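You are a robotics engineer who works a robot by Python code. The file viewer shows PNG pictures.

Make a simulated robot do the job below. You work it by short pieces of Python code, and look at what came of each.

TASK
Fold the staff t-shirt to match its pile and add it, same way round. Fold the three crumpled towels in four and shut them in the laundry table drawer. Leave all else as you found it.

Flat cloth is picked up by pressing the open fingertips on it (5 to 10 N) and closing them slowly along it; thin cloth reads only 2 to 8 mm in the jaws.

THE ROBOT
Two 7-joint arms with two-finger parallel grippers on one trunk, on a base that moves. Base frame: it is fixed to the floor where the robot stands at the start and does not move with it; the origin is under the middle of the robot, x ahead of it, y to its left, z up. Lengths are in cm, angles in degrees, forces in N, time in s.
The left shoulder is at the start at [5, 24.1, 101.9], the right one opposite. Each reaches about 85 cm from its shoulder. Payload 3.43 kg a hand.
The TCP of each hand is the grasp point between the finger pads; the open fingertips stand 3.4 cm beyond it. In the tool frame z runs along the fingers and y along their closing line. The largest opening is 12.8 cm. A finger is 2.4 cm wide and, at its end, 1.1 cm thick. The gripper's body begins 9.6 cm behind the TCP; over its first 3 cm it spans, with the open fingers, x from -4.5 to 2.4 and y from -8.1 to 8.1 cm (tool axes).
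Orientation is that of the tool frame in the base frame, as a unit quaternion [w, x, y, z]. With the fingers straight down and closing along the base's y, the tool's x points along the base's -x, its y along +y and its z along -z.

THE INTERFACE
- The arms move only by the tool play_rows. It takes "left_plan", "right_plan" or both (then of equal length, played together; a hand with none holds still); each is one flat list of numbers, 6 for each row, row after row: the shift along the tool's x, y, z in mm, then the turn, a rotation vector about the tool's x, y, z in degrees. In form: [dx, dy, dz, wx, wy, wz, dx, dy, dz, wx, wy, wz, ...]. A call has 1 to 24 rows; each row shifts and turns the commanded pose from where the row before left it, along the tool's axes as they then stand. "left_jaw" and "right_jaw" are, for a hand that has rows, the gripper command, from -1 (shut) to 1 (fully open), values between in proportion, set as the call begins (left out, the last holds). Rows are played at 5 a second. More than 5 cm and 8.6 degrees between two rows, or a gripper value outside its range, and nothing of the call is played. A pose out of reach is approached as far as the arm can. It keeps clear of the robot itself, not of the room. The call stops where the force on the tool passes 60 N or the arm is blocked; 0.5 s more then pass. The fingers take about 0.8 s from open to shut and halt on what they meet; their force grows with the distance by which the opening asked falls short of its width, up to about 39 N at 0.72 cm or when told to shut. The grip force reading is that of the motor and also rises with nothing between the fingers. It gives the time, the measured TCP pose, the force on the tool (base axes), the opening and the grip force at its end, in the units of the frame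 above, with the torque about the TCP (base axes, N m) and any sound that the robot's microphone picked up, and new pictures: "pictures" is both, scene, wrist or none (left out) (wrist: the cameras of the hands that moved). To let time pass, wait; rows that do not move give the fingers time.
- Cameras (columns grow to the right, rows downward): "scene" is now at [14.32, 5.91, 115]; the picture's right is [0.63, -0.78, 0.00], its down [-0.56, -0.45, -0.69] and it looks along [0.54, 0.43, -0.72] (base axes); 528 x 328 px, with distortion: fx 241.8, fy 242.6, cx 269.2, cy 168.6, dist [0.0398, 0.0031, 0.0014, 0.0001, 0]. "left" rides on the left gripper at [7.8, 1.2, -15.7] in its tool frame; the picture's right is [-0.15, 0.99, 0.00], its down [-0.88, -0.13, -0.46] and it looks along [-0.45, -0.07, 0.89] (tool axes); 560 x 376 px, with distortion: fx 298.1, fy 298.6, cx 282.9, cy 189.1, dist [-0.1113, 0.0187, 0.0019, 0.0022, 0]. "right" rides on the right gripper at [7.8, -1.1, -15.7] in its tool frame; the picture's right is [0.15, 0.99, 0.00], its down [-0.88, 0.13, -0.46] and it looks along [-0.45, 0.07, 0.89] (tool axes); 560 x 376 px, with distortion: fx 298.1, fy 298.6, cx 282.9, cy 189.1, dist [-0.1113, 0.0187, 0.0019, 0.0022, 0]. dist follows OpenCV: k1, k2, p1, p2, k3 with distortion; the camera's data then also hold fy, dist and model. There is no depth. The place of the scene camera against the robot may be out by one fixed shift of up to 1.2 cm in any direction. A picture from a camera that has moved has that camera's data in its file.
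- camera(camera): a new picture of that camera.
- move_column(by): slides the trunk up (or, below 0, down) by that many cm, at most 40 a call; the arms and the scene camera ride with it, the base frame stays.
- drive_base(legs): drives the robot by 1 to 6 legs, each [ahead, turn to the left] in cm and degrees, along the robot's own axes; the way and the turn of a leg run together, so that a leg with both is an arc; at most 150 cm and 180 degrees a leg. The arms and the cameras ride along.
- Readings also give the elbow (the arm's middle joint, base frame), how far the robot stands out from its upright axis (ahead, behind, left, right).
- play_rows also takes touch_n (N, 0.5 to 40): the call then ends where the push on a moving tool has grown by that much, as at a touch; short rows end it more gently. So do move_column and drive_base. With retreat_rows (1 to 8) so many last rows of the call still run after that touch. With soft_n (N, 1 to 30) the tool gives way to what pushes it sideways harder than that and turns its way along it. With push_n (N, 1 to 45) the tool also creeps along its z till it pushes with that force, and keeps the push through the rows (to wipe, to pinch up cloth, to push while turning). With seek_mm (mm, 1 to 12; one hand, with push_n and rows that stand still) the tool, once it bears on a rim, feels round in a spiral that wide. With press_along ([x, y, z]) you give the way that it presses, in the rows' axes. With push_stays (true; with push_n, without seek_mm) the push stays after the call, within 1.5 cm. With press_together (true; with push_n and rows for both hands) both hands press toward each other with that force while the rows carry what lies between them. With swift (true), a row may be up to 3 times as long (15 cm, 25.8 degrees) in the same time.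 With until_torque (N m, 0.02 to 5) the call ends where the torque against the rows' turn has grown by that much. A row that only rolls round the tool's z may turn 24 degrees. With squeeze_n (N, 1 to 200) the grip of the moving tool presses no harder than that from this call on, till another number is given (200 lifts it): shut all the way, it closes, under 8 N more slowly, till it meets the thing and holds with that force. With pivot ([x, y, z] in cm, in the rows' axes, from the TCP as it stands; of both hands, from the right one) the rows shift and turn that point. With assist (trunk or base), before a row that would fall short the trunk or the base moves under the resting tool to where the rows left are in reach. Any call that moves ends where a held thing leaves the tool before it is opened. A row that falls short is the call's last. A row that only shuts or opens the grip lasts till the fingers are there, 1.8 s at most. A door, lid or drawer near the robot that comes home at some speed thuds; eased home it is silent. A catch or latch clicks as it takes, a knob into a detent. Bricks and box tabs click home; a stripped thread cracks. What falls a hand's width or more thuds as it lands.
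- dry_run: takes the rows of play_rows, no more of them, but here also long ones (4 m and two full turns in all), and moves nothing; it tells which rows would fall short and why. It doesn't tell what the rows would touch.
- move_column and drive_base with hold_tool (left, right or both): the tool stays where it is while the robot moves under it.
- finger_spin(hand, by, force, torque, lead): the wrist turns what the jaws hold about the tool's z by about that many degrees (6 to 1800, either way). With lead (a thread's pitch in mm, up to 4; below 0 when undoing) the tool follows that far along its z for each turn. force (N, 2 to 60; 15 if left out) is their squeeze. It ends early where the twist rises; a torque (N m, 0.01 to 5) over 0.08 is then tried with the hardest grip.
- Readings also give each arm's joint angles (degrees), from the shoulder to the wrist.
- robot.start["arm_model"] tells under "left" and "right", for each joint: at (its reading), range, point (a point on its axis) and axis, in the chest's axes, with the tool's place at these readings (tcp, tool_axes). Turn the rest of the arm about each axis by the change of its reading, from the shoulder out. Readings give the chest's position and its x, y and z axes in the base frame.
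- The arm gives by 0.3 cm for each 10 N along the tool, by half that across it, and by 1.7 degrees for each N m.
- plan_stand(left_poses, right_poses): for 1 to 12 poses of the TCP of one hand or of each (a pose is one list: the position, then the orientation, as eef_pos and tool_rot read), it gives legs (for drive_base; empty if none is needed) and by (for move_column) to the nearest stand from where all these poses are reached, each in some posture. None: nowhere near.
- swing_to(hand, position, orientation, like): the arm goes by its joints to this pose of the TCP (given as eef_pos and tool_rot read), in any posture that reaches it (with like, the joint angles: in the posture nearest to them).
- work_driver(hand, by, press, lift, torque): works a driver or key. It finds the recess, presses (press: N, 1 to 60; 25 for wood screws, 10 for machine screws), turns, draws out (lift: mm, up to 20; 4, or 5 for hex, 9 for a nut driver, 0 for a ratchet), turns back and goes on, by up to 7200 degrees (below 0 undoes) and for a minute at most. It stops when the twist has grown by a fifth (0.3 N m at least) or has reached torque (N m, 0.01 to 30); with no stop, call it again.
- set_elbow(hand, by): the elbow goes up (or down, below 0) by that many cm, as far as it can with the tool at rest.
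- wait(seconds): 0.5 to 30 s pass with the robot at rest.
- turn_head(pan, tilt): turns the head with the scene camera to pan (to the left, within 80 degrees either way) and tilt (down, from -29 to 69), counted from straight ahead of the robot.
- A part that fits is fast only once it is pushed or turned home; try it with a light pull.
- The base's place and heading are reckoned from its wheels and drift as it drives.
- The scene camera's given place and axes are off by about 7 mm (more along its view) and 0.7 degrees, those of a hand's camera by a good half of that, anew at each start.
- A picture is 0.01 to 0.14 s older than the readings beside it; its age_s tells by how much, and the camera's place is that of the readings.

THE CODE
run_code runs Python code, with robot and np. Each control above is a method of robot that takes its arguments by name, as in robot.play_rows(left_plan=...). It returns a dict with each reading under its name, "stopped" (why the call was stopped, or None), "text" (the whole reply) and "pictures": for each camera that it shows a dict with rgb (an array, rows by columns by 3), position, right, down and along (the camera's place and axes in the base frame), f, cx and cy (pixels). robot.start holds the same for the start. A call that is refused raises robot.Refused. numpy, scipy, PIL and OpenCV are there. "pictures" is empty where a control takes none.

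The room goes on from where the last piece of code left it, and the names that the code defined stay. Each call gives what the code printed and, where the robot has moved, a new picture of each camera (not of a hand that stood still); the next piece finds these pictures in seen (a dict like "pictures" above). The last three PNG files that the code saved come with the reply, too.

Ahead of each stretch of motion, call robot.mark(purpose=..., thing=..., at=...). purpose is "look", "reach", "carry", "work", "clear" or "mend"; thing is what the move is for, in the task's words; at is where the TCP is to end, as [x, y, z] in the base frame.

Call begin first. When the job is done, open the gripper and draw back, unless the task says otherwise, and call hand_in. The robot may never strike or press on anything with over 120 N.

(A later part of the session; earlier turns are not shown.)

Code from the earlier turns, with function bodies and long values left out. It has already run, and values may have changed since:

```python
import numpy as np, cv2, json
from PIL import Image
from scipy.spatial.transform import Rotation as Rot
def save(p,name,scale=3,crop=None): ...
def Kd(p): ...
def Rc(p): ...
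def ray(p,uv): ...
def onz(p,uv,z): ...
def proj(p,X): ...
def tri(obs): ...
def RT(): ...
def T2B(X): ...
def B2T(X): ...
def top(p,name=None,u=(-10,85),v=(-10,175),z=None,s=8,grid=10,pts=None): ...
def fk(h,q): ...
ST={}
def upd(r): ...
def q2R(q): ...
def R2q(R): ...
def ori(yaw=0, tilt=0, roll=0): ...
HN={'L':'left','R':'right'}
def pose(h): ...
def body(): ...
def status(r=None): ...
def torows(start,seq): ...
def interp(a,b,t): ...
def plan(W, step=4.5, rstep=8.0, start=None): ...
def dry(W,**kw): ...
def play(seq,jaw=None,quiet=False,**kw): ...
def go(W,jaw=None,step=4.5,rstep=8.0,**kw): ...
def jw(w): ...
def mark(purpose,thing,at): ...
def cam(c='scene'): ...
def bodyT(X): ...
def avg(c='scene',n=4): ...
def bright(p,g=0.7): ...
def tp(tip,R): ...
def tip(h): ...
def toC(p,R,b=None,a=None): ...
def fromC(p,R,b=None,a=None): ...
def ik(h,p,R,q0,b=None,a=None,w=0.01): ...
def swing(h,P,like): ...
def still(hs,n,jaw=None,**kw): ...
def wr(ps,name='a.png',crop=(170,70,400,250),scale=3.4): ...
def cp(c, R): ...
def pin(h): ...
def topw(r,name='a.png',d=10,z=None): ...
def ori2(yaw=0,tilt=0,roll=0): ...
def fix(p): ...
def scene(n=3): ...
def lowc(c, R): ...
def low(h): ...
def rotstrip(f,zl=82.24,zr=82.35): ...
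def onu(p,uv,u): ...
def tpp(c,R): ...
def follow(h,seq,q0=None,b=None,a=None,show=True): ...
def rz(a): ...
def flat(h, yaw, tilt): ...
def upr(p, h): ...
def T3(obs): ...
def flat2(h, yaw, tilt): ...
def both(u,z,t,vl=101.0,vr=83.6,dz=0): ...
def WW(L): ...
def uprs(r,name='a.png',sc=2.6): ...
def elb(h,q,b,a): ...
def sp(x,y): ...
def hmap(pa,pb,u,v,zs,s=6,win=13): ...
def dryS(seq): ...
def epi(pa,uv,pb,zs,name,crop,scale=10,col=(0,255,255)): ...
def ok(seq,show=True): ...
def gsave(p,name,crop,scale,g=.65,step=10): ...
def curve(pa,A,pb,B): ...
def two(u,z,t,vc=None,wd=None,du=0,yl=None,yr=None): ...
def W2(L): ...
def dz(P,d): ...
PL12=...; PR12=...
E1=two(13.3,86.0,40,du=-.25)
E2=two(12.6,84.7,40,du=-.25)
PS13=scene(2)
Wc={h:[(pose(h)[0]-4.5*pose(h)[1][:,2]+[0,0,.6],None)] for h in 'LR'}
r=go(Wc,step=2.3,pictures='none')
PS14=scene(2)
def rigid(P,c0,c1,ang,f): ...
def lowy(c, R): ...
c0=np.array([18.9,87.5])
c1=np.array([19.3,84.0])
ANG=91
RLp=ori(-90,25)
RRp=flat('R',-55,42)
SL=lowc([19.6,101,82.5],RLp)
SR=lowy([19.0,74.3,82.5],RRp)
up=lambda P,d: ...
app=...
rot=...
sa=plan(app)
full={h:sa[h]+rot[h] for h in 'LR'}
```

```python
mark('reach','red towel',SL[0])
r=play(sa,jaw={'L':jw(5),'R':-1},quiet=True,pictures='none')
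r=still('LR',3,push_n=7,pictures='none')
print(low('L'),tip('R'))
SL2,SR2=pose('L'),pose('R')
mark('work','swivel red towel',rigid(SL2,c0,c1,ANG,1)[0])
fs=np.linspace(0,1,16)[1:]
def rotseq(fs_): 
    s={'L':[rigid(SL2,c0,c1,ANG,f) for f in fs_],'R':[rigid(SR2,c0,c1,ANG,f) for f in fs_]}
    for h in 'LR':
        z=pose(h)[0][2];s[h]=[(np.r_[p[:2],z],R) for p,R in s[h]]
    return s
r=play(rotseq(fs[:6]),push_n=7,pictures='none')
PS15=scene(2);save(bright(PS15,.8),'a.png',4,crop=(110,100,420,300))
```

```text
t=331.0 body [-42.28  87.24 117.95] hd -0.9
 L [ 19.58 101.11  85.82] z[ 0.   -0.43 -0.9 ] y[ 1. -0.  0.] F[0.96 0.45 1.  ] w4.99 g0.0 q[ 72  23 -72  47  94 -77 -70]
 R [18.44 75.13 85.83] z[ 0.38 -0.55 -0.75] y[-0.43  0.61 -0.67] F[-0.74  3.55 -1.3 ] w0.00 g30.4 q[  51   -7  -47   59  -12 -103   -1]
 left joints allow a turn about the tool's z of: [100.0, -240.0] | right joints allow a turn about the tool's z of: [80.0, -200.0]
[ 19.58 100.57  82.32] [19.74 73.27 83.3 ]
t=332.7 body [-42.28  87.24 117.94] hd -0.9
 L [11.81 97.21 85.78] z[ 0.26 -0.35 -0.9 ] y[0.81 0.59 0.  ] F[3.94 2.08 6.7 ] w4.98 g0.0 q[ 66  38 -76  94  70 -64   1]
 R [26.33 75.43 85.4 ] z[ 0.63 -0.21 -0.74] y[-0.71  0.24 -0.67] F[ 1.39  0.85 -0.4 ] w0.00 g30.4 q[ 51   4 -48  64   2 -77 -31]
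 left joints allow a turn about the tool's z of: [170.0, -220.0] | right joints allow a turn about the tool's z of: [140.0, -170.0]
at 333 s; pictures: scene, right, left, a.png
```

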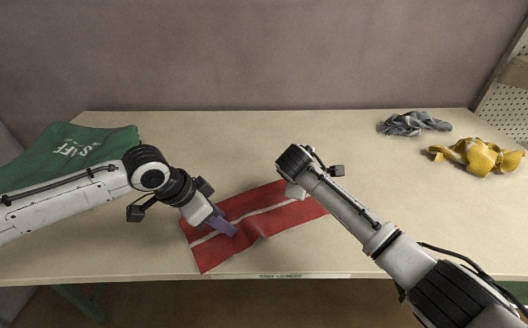

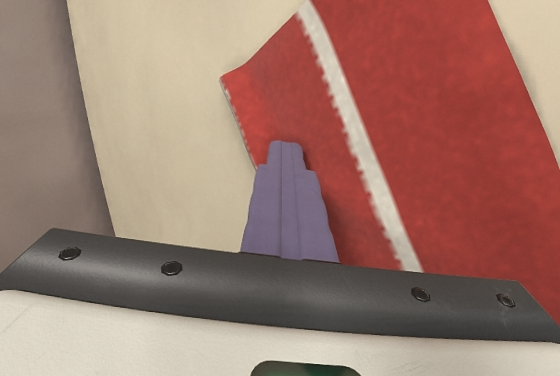

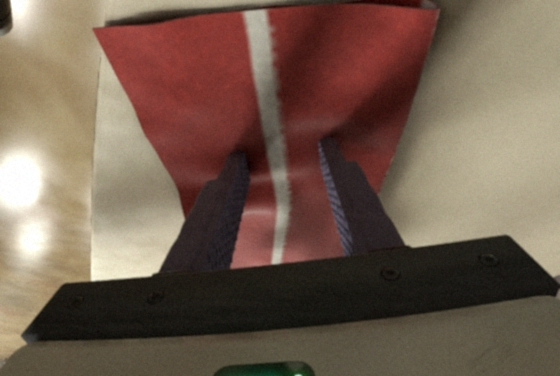

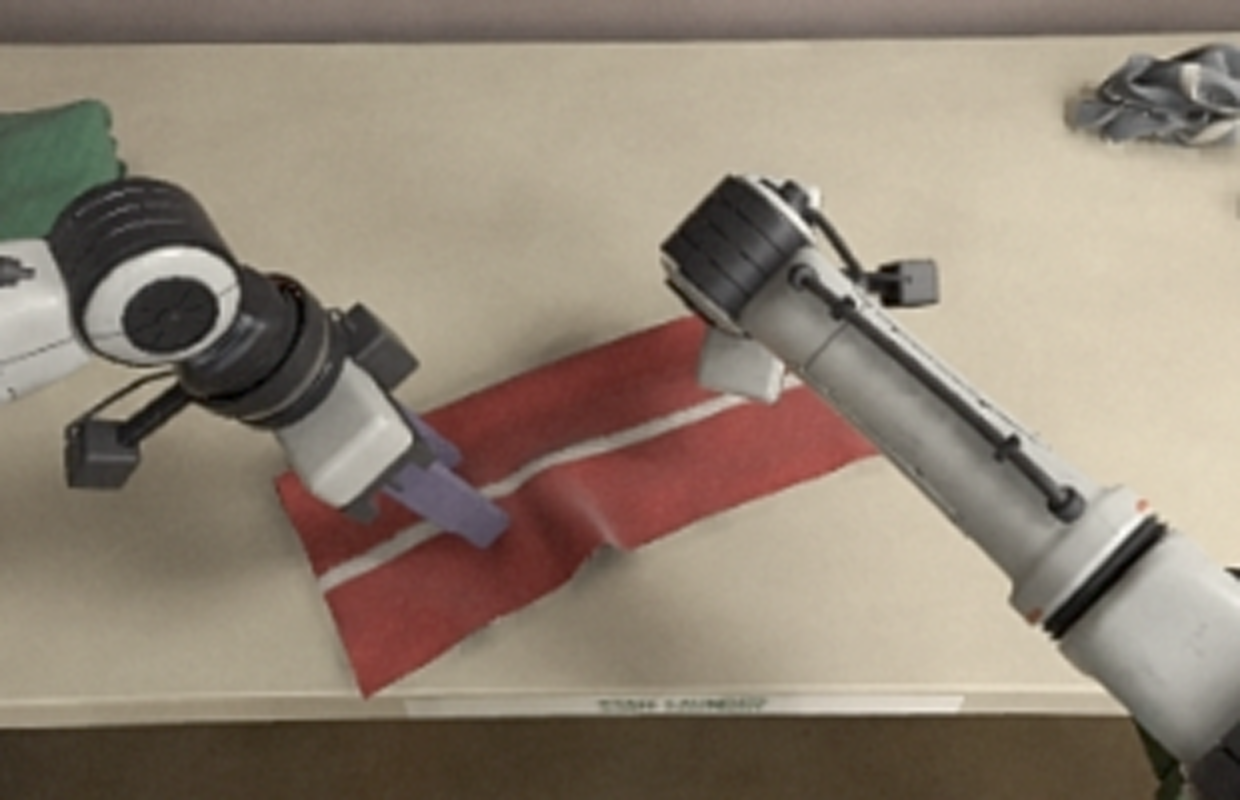

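```python
PR15=avg('right',2);PL15=avg('left',2)
kw=dict(u=(-8,45),v=(58,112),s=13,grid=5,z=82.4)
Image.fromarray(np.hstack([top(bright(PS15,.8),None,**kw),top(bright(PR15,.8),None,**kw)])).save('a.png')
top(bright(PL15,.8),'b.png',**kw)
print(low('L'),tip('R'))
```

```text
[12.15 96.76 82.28] [28.49 74.72 82.87]
at 333 s; pictures: a.png, b.png
```

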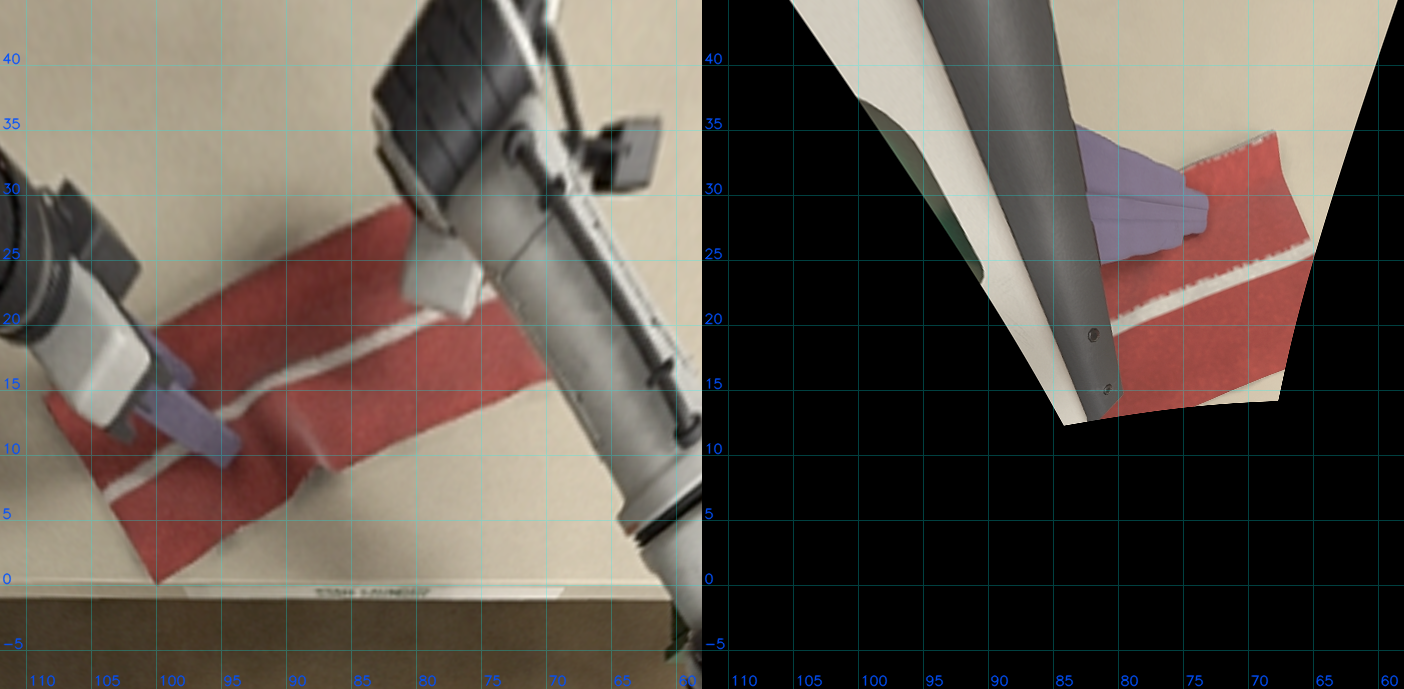

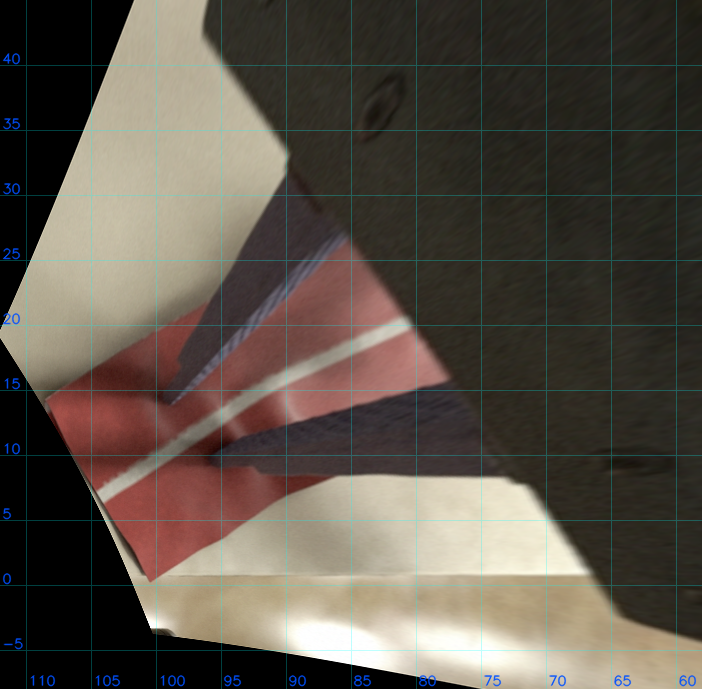

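```python
def Rz3(a): return Rot.from_euler('z',a,degrees=True).as_matrix()
def carry2(P,ref0,a0,ref1,a1):
    Rz=Rz3(a1-a0);return (Rz@(P[0]-np.r_[ref0,0])+np.r_[ref1,0],Rz@P[1])
dvec=lambda a:np.array([np.sin(np.radians(a)),-np.cos(np.radians(a))])
PLc,PRc=pose('L'),pose('R')
cA=np.array([17.9,85.6]);cB=np.array([19.3,82.5]);n=13
sq={'L':[],'R':[]}
cR=tip('R')+1.1*PRc[1][:,1]
for i in range(1,n+1):
    f=i/n;a=22+68*f;c=cA+(cB-cA)*f;g=max(0,1-f/0.4)
    le=c-22.25*dvec(a)+g*(Rz3(a-22)@np.r_[np.array([6.5,104.0])-(cA-22.25*dvec(22)),0])[:2]
    P=carry2(PLc,[6.5,104.0],34,le,a+12*g);sq['L'].append((P[0]-[0,0,0.0],P[1]))
    cc=Rz3(a-22)@(cR-np.r_[cA,0])+np.r_[c,0];cc[2]=82.08
    sq['R'].append(lowy(cc,flat('R',-18.6+(68-10)*f,42+6*f)))
print(cR,sq['R'][-1][0],sq['L'][-1][0])
if ok(sq):
    r=play(sq,pictures='none')
    PS16=scene(2);PR16=avg('right',2);PL16=avg('left',2)
    kw=dict(u=(-8,47),v=(65,100),s=14,grid=5,z=82.4)
    Image.fromarray(np.hstack([top(bright(p,.8),None,**kw) for p in (PS16,PR16,PL16)])).save('a.png')
```

```text
[27.71 74.98 82.14] [31.44 86.48 85.17] [ 5.65 83.11 85.78]
DRY(13): every row is in reach
t=335.8 body [-42.28  87.24 118.  ] hd -0.9
 L [ 5.41 83.16 85.77] z[ 0.43  0.02 -0.9 ] y[-0.05  1.    0.  ] F[ 3.05  2.97 10.8 ] w4.97 g0.0 q[ 61   5 -79  94  36 -97  83]
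 R [31.53 86.51 85.2 ] z[ 0.58  0.47 -0.67] y[-0.52 -0.42 -0.74] F[2.31 1.51 1.4 ] w0.00 g30.1 q[  60    0  -46   35   56  -41 -113]
 left joints allow a turn about the tool's z of: [280.0, -130.0] | right joints allow a turn about the tool's z of: [260.0, -60.0]
at 336 s; pictures: scene, right, left, a.png
```

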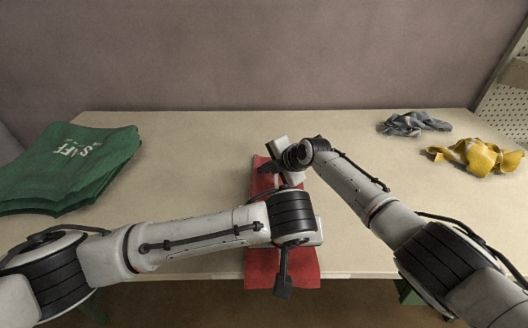

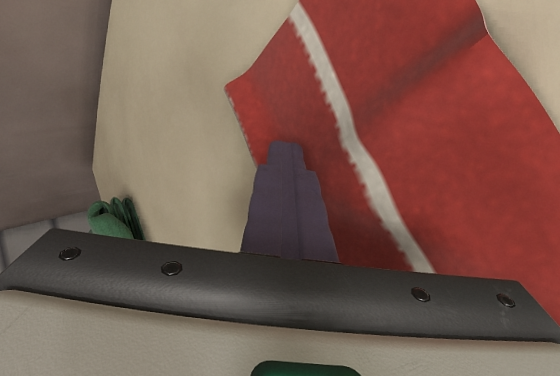

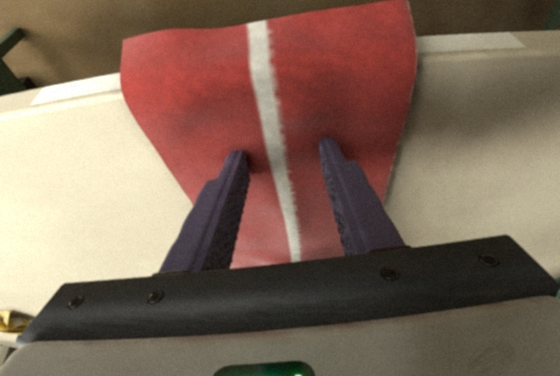

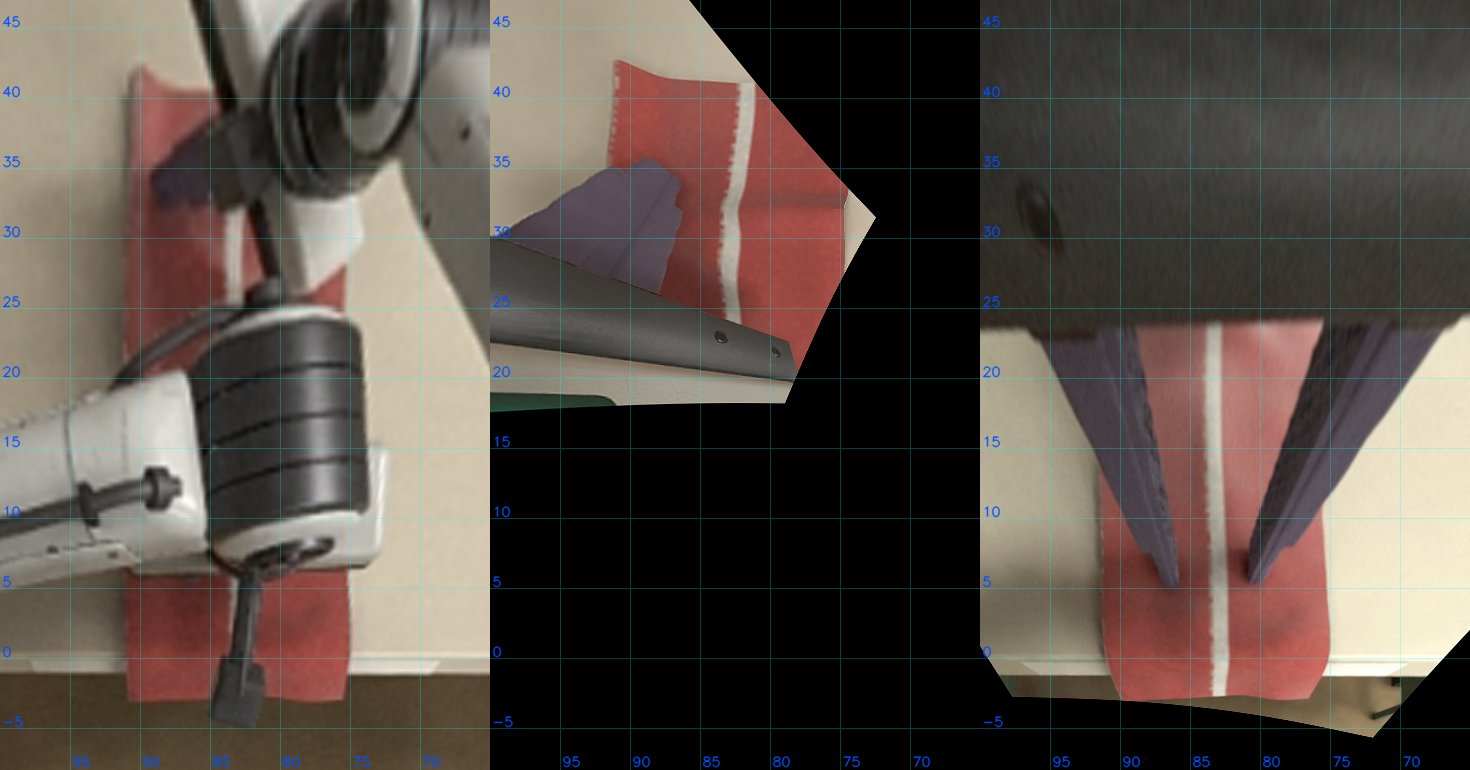

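```python
YL_=-35;YR_=35
GL=flat2('L',-35,92);GR=flat2('R',35,92)
preL=tp([-4.5,92.0,81.0],GL);preR=tp([-4.5,75.0,81.0],GR)
PLc,PRc=pose('L'),pose('R')
W={'L':[(PLc[0]+[-.5,.5,3.5],None),(np.array([0,92,90.]),interp(PLc,preL,.35)[1]),(np.array([-5,94,87.]),interp(PLc,preL,.75)[1]),preL],
   'R':[(PRc[0]+[-.5,-.5,3.5],None),(np.array([17,77,91.]),interp(PRc,preR,.3)[1]),(np.array([-3,72,89.]),interp(PRc,preR,.7)[1]),preR]}
sq=plan(W)
for h in 'LR': print(follow(h,sq[h],show=False))
if ok(sq):
    mark('reach','near corners of red towel',preL[0])
    r=play(sq,jaw={'L':jw(5.5),'R':jw(5.5)},pictures='none')
    PS17=scene(2);PR17=avg('right',2);PL17=avg('left',2)
    top(bright(PS17,.8),'a.png',u=(-8,47),v=(65,100),s=14,grid=5,z=82.4)
    uprs({'pictures':{'left':PL17,'right':PR17}},'b.png',2.2)
```

```text
(array([  56.1 ,   29.81, -145.  ,  107.42,  -71.85,  -91.22,   39.82]), 0.00701979634635439)
(array([-28.56,  37.5 , -27.18, 106.98,  16.06,  27.54, -90.66]), 0.012257126882612808)
DRY(19): left hand would fall short: row 12, 13, 14, 15, 16, 17, 18, 19 (row 12: the arm would meet the robot's body; short by 0.9 cm and 7.0 degrees; another posture of the arm reaches the last pose; with assist the robot looks for a place from which the rows are in reach)
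at 336 s; pictures: scene
```

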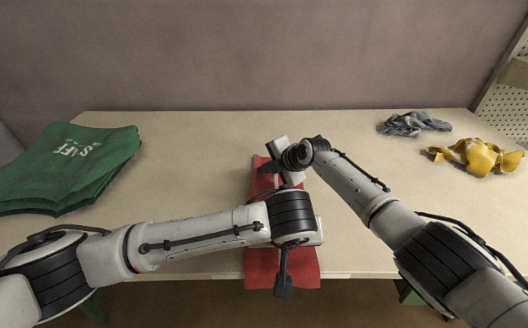

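```python
b0,a0=body();b1=b0+[-8,0,0]
VC=83.3;WD=11.6
def sh(P,d): return (P[0]+np.array(d,float),P[1])
st={'L':sh(PLc,[-8,0,4]),'R':sh(PRc,[-8,0,4])}
W={'L':[(np.array([-2,94,92.]),interp(PLc,preL,.35)[1]),(np.array([-5,95,88.]),interp(PLc,preL,.75)[1]),preL],
   'R':[(np.array([12,77,92.]),interp(PRc,preR,.3)[1]),(np.array([-3,72,89.]),interp(PRc,preR,.7)[1]),preR]}
F2=W2([two(-.4,81,92),two(1,92,75),two(3,104,60),two(2.2,114,50),two(-2,103,35),two(8,95,35),two(17,84.5,35)])
for h in 'LR': W[h]+=F2[h]
sq=plan(W,start=st)
for h in 'LR':
    q=np.array(ST[HN[h]+'_joint angles'])
    for i,P in enumerate(sq[h]):
        q,e=ik(h,P[0],P[1],q,b1,a0)
        if i%2==0: print(h,i,P[0].round(0),q.round().astype(int),round(e,1),elb(h,q,b1,a0).round(0) if 0 else '')
```

```text
L 0 [-2. 85. 90.] [  65    8  -79  101   36 -102   80] 0.0 
L 2 [-2. 89. 91.] [  68   15  -86  111   29 -102   75] 0.0 
L 4 [-2. 92. 92.] [  71   22  -94  120   20 -100   69] 0.0 
L 6 [-2. 94. 91.] [  73   27 -105  125    7  -97   65] 0.0 
L 8 [-3. 94. 90.] [  73   27 -116  126   -7  -96   62] 0.0 
L 10 [-4. 95. 89.] [  74   28 -127  125  -22  -94   60] 0.0 
L 12 [-5. 95. 88.] [  75   28 -137  122  -35  -93   57] 0.0 
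L 14 [-6. 95. 85.] [  73   25 -145  114  -46  -93   56] 0.0 
L 16 [-7. 94. 82.] [  67   27 -145  105  -59  -87   51] 0.0 
L 18 [-5. 93. 81.] [  65   25 -143   98  -63  -82   51] 0.0 
L 20 [-3. 91. 85.] [  74   27 -141  106  -55  -75   50] 0.0 
L 22 [-2. 91. 93.] [  92   34 -139  123  -36  -62   47] 0.0 
L 24 [ -0.  91. 101.] [ 114   37 -137  130  -11  -46   46] 0.0 
L 26 [  0.  91. 109.] [ 138   34 -141  129   12  -28   47] 0.0 
L 28 [  0.  91. 116.] [ 155   29 -145  123   52  -10   25] 0.1 
L 30 [ -2.  91. 109.] [ 148   30 -145  126   55  -10   23] 0.0 
L 32 [ -0.  91. 103.] [ 135   29 -144  119   52   -9   22] 0.0 
L 34 [ 6. 91. 97.] [ 123   24 -145  103   50   -3   20] 0.0 
L 36 [11. 91. 92.] [ 112   20 -145   89   48    2   19] 0.0 
L 38 [15. 91. 87.] [ 101   14 -145   71   34    9   32] 0.0 
R 0 [22. 85. 90.] [  57    8  -46   56   50  -48 -102] 0.0 
R 2 [18. 82. 91.] [ 48  18 -44  76  47 -49 -96] 0.0 
R 4 [14. 79. 92.] [ 40  26 -40  90  46 -46 -93] 0.0 
R 6 [10. 76. 92.] [ 30  33 -37 101  45 -41 -91] 0.0 
R 8 [ 6. 75. 91.] [ 19  38 -33 109  41 -33 -89] 0.0 
R 10 [ 1. 73. 90.] [  6  42 -29 115  38 -23 -89] 0.0 
R 12 [-3. 72. 89.] [ -6  45 -25 119  36 -11 -91] 0.0 
R 14 [-5. 72. 86.] [-10  43 -29 113  33   3 -93] 0.0 
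R 16 [-6. 73. 83.] [-11  41 -34 104  30  17 -94] 0.0 
R 18 [-5. 74. 81.] [ -7  37 -38  97  28  22 -93] 0.0 
R 20 [-3. 76. 85.] [ -5  36 -33 106  31   5 -92] 0.0 
R 22 [-2. 76. 93.] [ -2  36 -23 123  33 -26 -81] 0.0 
R 24 [ -0.  76. 101.] [ 16  36 -20 130  41 -54 -69] 0.0 
R 26 [  0.  76. 109.] [ 36  35 -19 129  53 -75 -58] 0.0 
R 28 [  0.  76. 116.] [ 54  32 -20 123  63 -89 -51] 0.0 
R 30 [ -2.  76. 109.] [ 45  34 -20 126  65 -90 -48] 0.0 
R 32 [ -0.  76. 103.] [ 39  33 -23 119  62 -85 -53] 0.0 
R 34 [ 6. 76. 97.] [ 40  29 -26 103  60 -77 -65] 0.0 
R 36 [11. 76. 92.] [ 40  25 -29  88  59 -69 -75] 0.0 
R 38 [15. 76. 87.] [ 44  19 -30  70  61 -62 -86] 0.0
at 336 s; pictures: none, as the robot has not moved
```

```python
W={'L':[(PLc[0]+[-.5,.5,3.5],None),tp([10,101,90],flat2('L',-35,35))],
   'R':[(PRc[0]+[-.5,-.5,3.5],None),tp([10,72,90],flat2('R',35,50))]}
sq=plan(W)
for h in 'LR': print(follow(h,sq[h],show=False))
if ok(sq):
    mark('reach','near corners of red towel',preL[0])
    r=play(sq,jaw={'L':jw(5.5),'R':jw(5.5)},quiet=True,pictures='none')
    r=upd(robot.drive_base(legs=[[-8,0]]));status(r)
    PS17=scene(2)
    top(bright(PS17,.8),'a.png',u=(-8,47),v=(65,100),s=14,grid=5,z=82.4)
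    for nm,Wt in [('direct',{'L':[tp([-4,96,88],flat2('L',-35,70)),preL],'R':[tp([-4,73,88],flat2('R',35,72)),preR]})]:
        sq=plan(Wt);ok(sq)
        for h in 'LR': print(follow(h,sq[h],show=False))
```

```text
(array([ 79.33,  65.38, -96.52, 115.4 ,  76.08, -29.55, -47.12]), 0.029534006099524668)
(array([ 13.23,  48.61, -22.92, 119.26,  58.55, -46.59, -71.88]), 0.011648384472860889)
DRY(14): every row is in reach
t=340.4 body [-50.16  87.68 117.93] hd -0.8
 L [  0.66 102.79  91.71] z[ 0.46 -0.57 -0.67] y[ 0.82 -0.    0.57] F[ 2.59 -0.75 -0.6 ] w5.47 g0.0 q[  83   64 -102  115   76  -28  -46]
 R [-0.04 69.96 91.7 ] z[ 0.63  0.57 -0.53] y[-0.64  0.   -0.76] F[ 3.45  2.54 -3.  ] w5.51 g0.1 q[ 14  51 -24 119  59 -45 -71]
DRY(8): every row is in reach
(array([ 14.75,  42.72, -75.31, 100.54, -99.69, -40.79,  42.63]), 0.03570401157054417)
(array([-12.16,  39.04, -33.93,  99.81,  24.  ,  24.06, -90.06]), 0.009401610544757334)
at 340 s; pictures: scene, right, left, a.png
```

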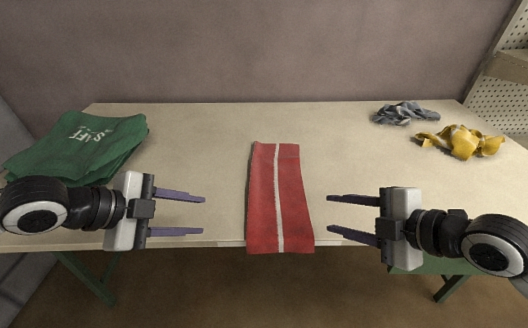

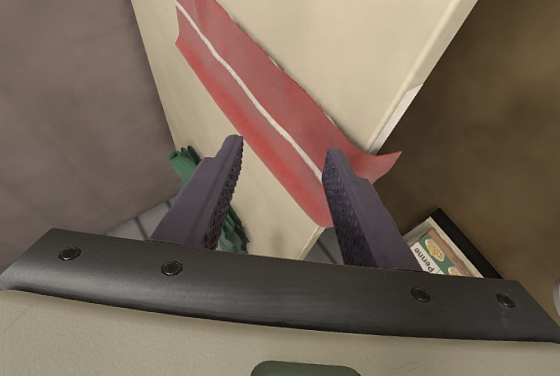

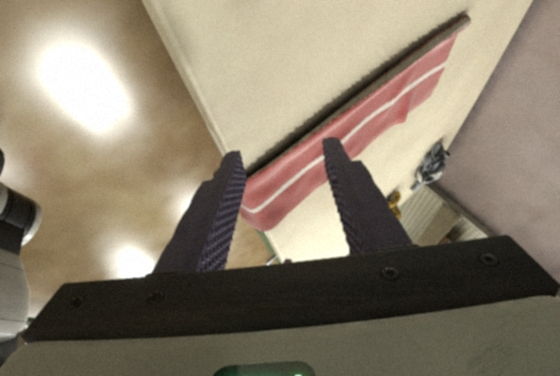

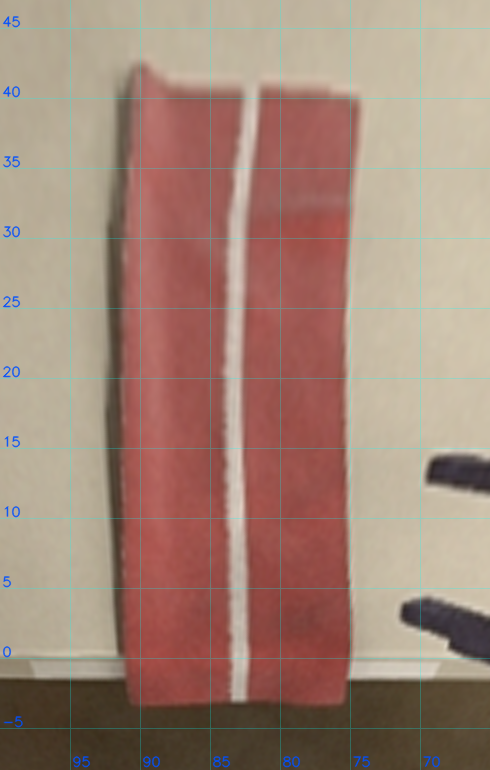

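```python
preL=tp([-4.6,91.5,81.0],GL);preR=tp([-4.6,75.0,81.0],GR)
sq=plan({'L':[tp([-4.5,95,87],flat2('L',-35,70)),preL],'R':[tp([-4.5,73,87],flat2('R',35,72)),preR]},step=3.5)
if ok(sq):
    r=play(sq,pictures='none')
    PS18=scene(2);PR18=avg('right',2);PL18=avg('left',2)
    gsave(PL18,'a.png',(200,60,400,260),4.5);gsave(PR18,'b.png',(190,60,390,260),4.5);gsave(PS18,'c.png',(200,200,360,290),7)
```

```text
DRY(8): every row is in reach
t=342.5 body [-50.2   87.68 117.96] hd -0.8
 L [-7.41 93.41 80.88] z[ 0.82 -0.57  0.03] y[-0.03  0.    1.  ] F[ 3.12 -0.38 -0.8 ] w5.47 g0.0 q[  10   41  -70  100 -103  -38   43]
 R [-7.4  73.08 80.91] z[0.82 0.57 0.03] y[ 0.03  0.   -1.  ] F[ 3.66  3.62 -3.4 ] w5.51 g0.2 q[-12  39 -34 100  23  24 -90]
 left joints allow a turn about the tool's z of: [250.0, -130.0] | right joints allow a turn about the tool's z of: [290.0, -150.0]
at 343 s; pictures: scene, right, left, a.png, b.png, c.png
```

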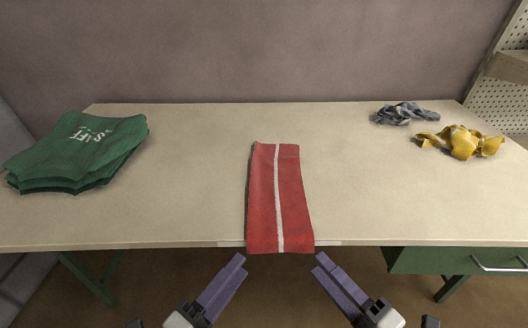

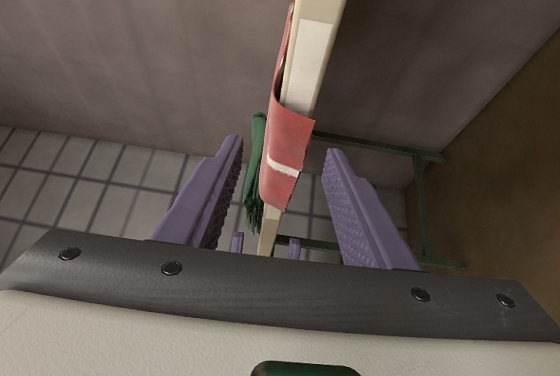

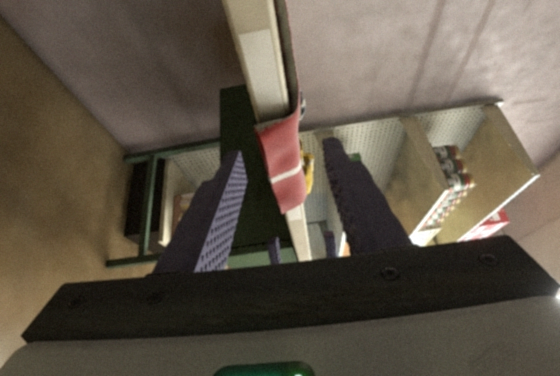

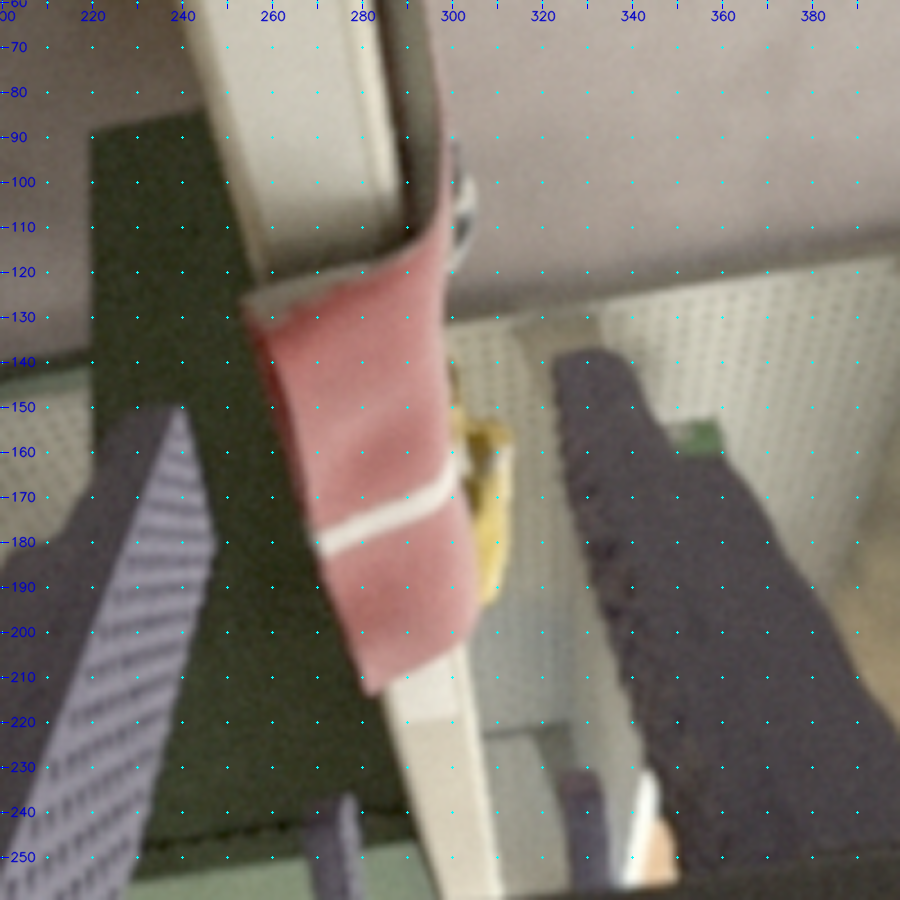

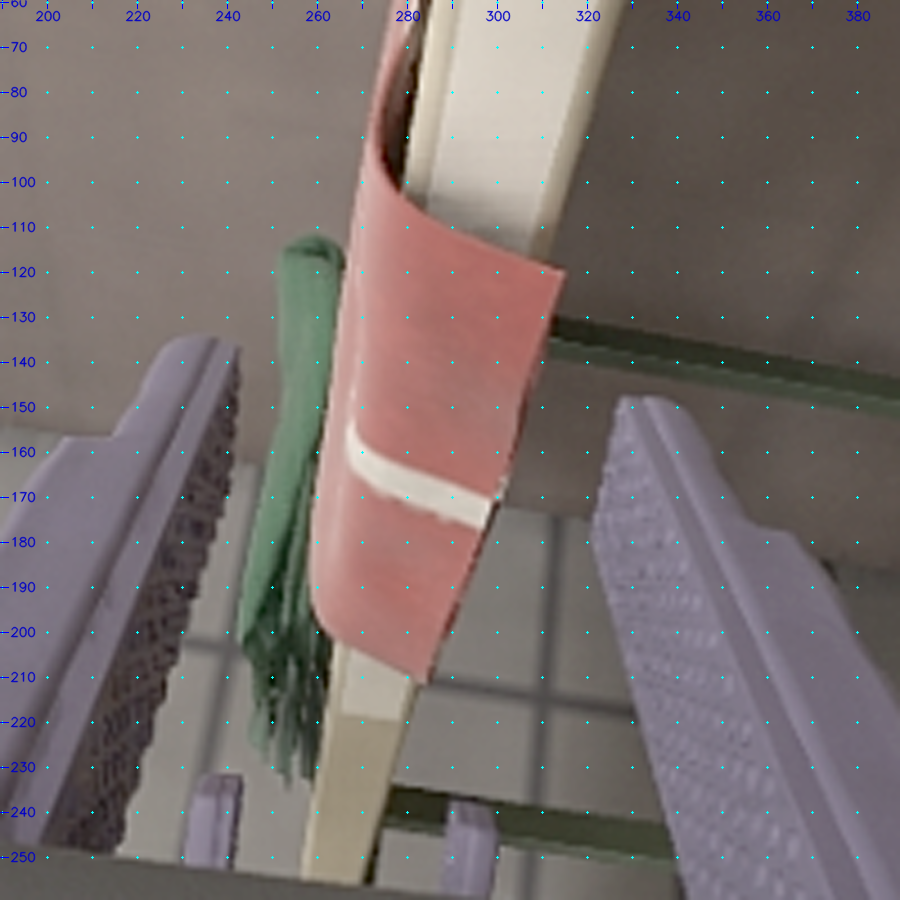

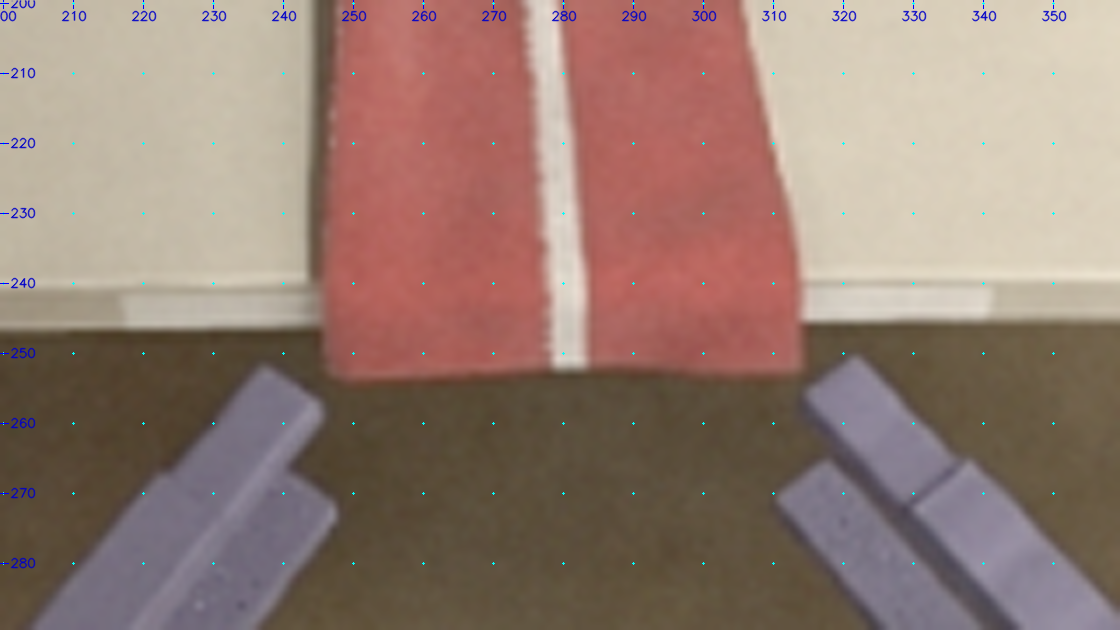

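```python
print('Lc',T3([(PL18,(254,127)),(PR18,(284,211))]))
print('Rc',T3([(PL18,(281,213)),(PR18,(315,120))]))
print('stripe',T3([(PL18,(270,181)),(PR18,(298.5,173))]))
print('label R end',T3([(PL18,(303,219)),(PR18,(295,21))]), 'label L end',T3([(PR18,(264,218)),(PL18,(268,29))]))
print(onu(PL18,[(258,115),(248,80),(288,110),(284,80)],0.2),onu(PR18,[(312,114),(322,80),(280,98)],0.2))
```

```text
Lc (array([-0.7 , 91.37, 79.24]), [0.15, 0.15])
Rc (array([-0.6 , 74.41, 79.08]), [0.06, 0.06])
stripe (array([-0.43, 82.44, 79.  ]), [0.07, 0.07])
label R end (array([ 0.82, 67.81, 81.73]), [0.09, 0.09]) label L end (array([ 0.79, 98.2 , 81.56]), [0.12, 0.12])
[[ 0.2  91.6  79.52]
 [ 0.2  95.14 79.52]
 [ 0.2  91.57 81.87]
 [ 0.2  94.57 81.92]] [[ 0.2  74.67 79.37]
 [ 0.2  71.27 79.38]
 [ 0.2  73.59 81.98]]
at 343 s; pictures: none, as the robot has not moved
```

```python
YL_=-18;YR_=18;VC=82.95;WD=12.6
def lowf(u,z,t,w,**k): # inner tip edge of the lower finger at (u,z)
    s=np.sin(np.radians(t));c=np.cos(np.radians(t))
    return two(u+c*w/2,z+s*w/2,t,**k)
w=4.4
S1=W2([lowf(-1.8,78.2,101,w),lowf(0.25,78.3,101,w)]);S2=W2([lowf(0.2,80.0,101,w),lowf(0.1,81.6,99,w)])
sq=plan({h:S1[h]+S2[h] for h in 'LR'},step=1.5)
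if ok(sq):
    r=go(S1,step=1.6,jaw={'L':jw(w),'R':jw(w)},pictures='wrist');pa=r['pictures']
    r=go(S2,step=0.9,pictures='wrist');pb=r['pictures']
    wr([pa['left'],pa['right']],'a.png',crop=(200,70,380,230),scale=4);wr([pb['left'],pb['right']],'b.png',crop=(200,70,380,230),scale=4)
```

```text
DRY(9): every row is in reach
t=344.0 body [-50.2   87.68 117.94] hd -0.8
 L [-3.28 90.3  79.87] z[ 0.93 -0.32  0.18] y[-0.19  0.    0.98] F[ 1.66 -1.11 -1.3 ] w4.37 g0.1 q[  10   21  -66   82 -106  -53   36]
 R [-3.29 75.55 79.79] z[0.93 0.31 0.18] y[ 0.19 -0.   -0.98] F[ 1.72  4.5  -7.1 ] w4.41 g0.2 q[ -12   14  -27   86   21   32 -107]
 left joints allow a turn about the tool's z of: [210.0, -130.0] | right joints allow a turn about the tool's z of: [310.0, -90.0]
t=345.3 body [-50.19  87.67 117.9 ] hd -0.8
 L [-3.3  90.27 81.28] z[ 0.95 -0.31  0.09] y[-0.09 -0.    1.  ] F[ 12.52  -5.3  -34.2 ] w4.81 g16.2 q[  6  23 -62  92 -96 -46  25]
 R [-3.24 75.62 81.23] z[0.95 0.31 0.08] y[ 0.09 -0.01 -1.  ] F[ 11.97   3.92 -34.1 ] w4.79 g15.0 q[ -16   14  -23   97   23   20 -109]
 left joints allow a turn about the tool's z of: [200.0, -140.0] | right joints allow a turn about the tool's z of: [310.0, -100.0]
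at 345 s; pictures: scene, right, left, a.png, b.png
```

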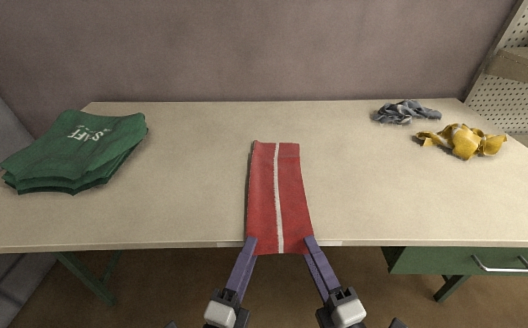

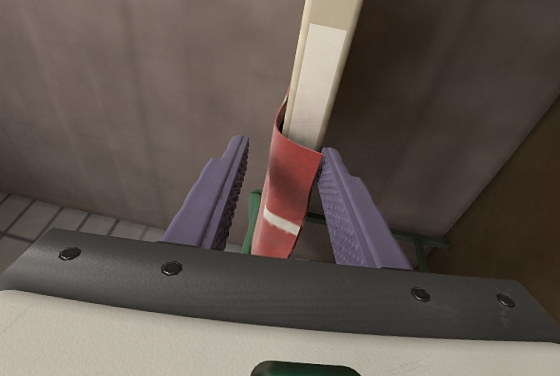

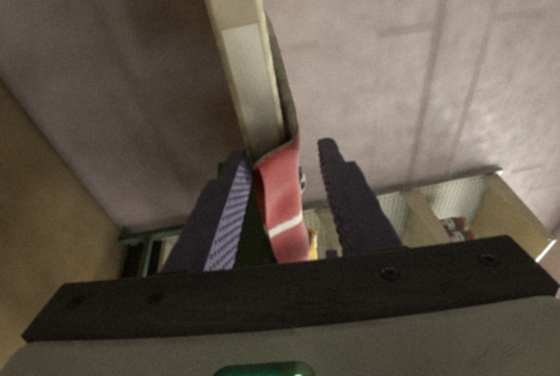

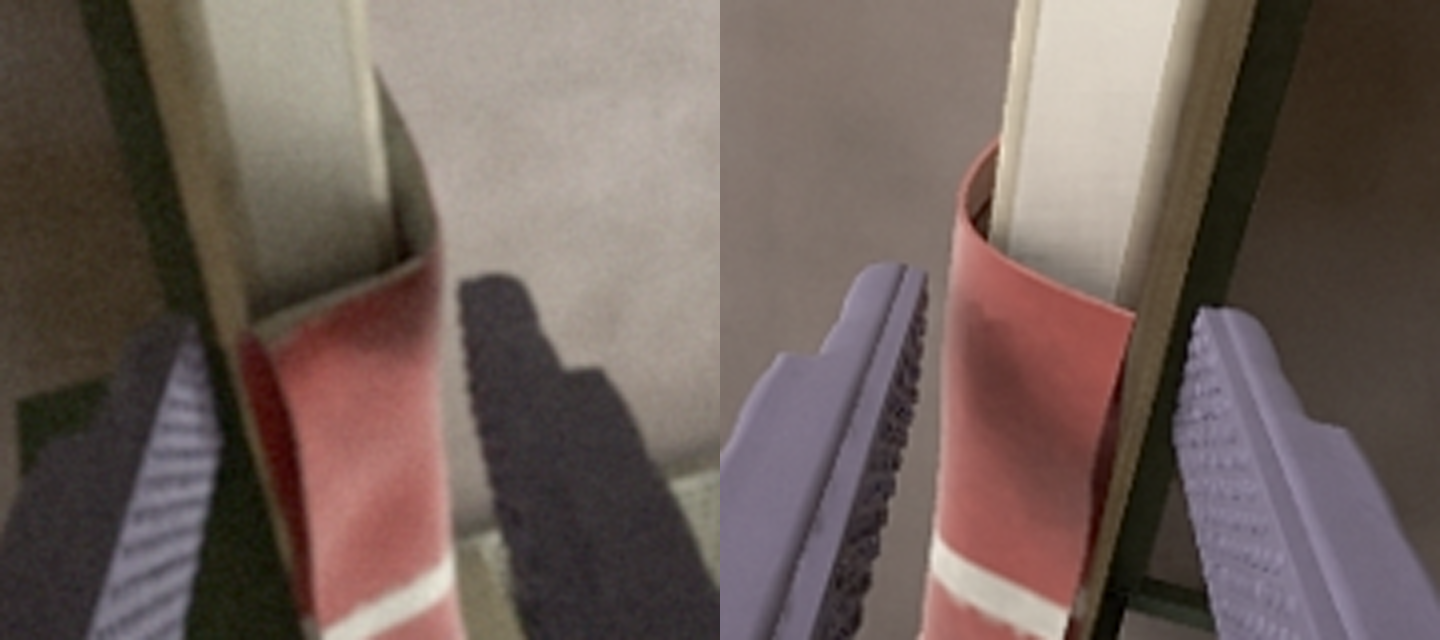

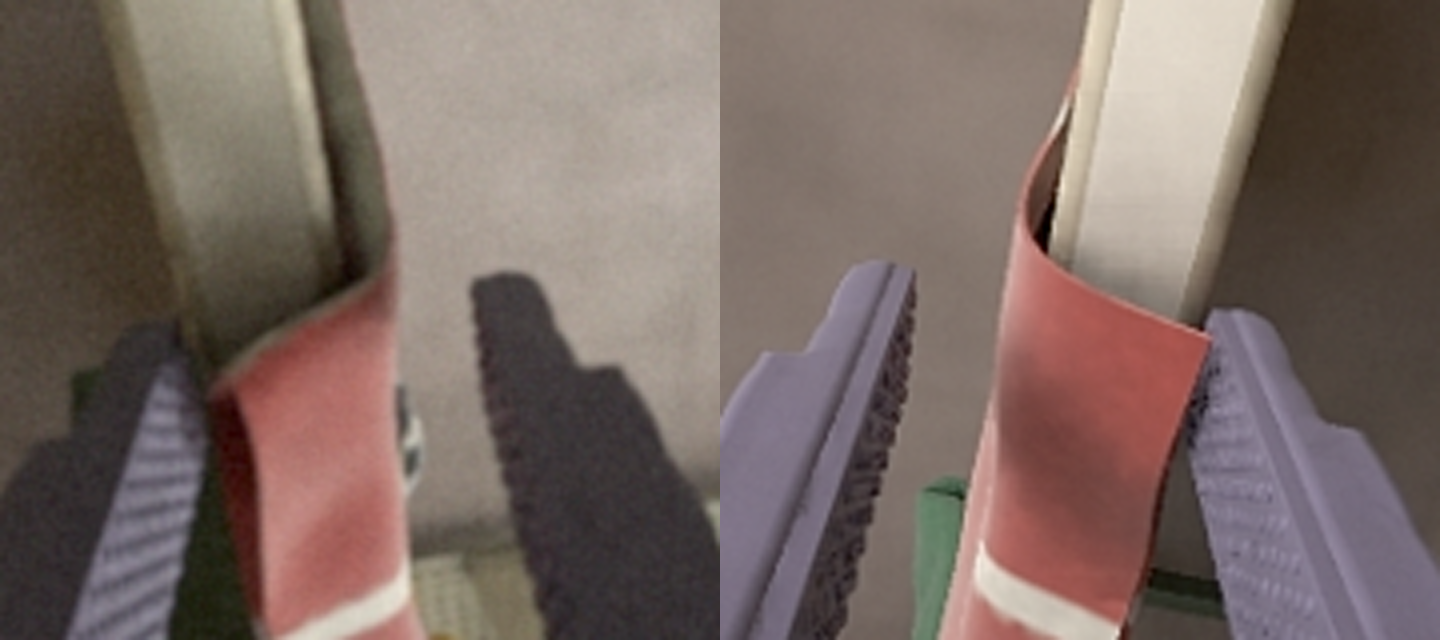

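```python
mark('mend','near corners of red towel',lowf(-.55,81.6,97,w)[0][0])
r=go(W2([lowf(0.1,78.3,99,w),lowf(-0.55,78.3,100,w)]),step=1.0,pictures='none')
r=go(W2([lowf(-0.55,80.0,100,w),lowf(-0.6,81.6,97,w)]),step=0.6,touch_n=8,pictures='wrist');pb=r['pictures']
wr([pb['left'],pb['right']],'b.png',crop=(200,70,380,230),scale=4)
```

```text
t=346.4 body [-50.19  87.42 118.  ] hd -1.0
 L [-4.21 90.31 81.82] z[ 0.93 -0.3   0.22] y[-0.23  0.    0.97] F[ 3.25 -0.63 -0.9 ] w4.41 g0.1 q[   8   22  -66   85 -107  -54   33]
 R [-4.35 75.66 81.97] z[0.93 0.3  0.23] y[ 0.23  0.01 -0.97] F[ 2.47  4.91 -6.7 ] w4.42 g0.1 q[ -14   14  -26   90   20   33 -107]
 left joints allow a turn about the tool's z of: [180.0, -140.0] | right joints allow a turn about the tool's z of: [310.0, -90.0]
t=347.9 body [-50.16  87.43 117.94] hd -0.9
 L [-4.14 90.27 83.33] z[ 0.94 -0.32  0.12] y[-0.13 -0.    0.99] F[ 4.26 -2.18 -2.1 ] w4.41 g0.0 q[  6  24 -62  95 -97 -46  23]
 R [-3.99 75.6  83.33] z[0.94 0.31 0.12] y[ 0.13 -0.   -0.99] F[ 3.1   4.93 -7.6 ] w4.42 g0.1 q[ -17   14  -22  100   22   19 -109]
 left joints allow a turn about the tool's z of: [200.0, -150.0] | right joints allow a turn about the tool's z of: [310.0, -100.0]
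at 348 s; pictures: scene, right, left, b.png
```

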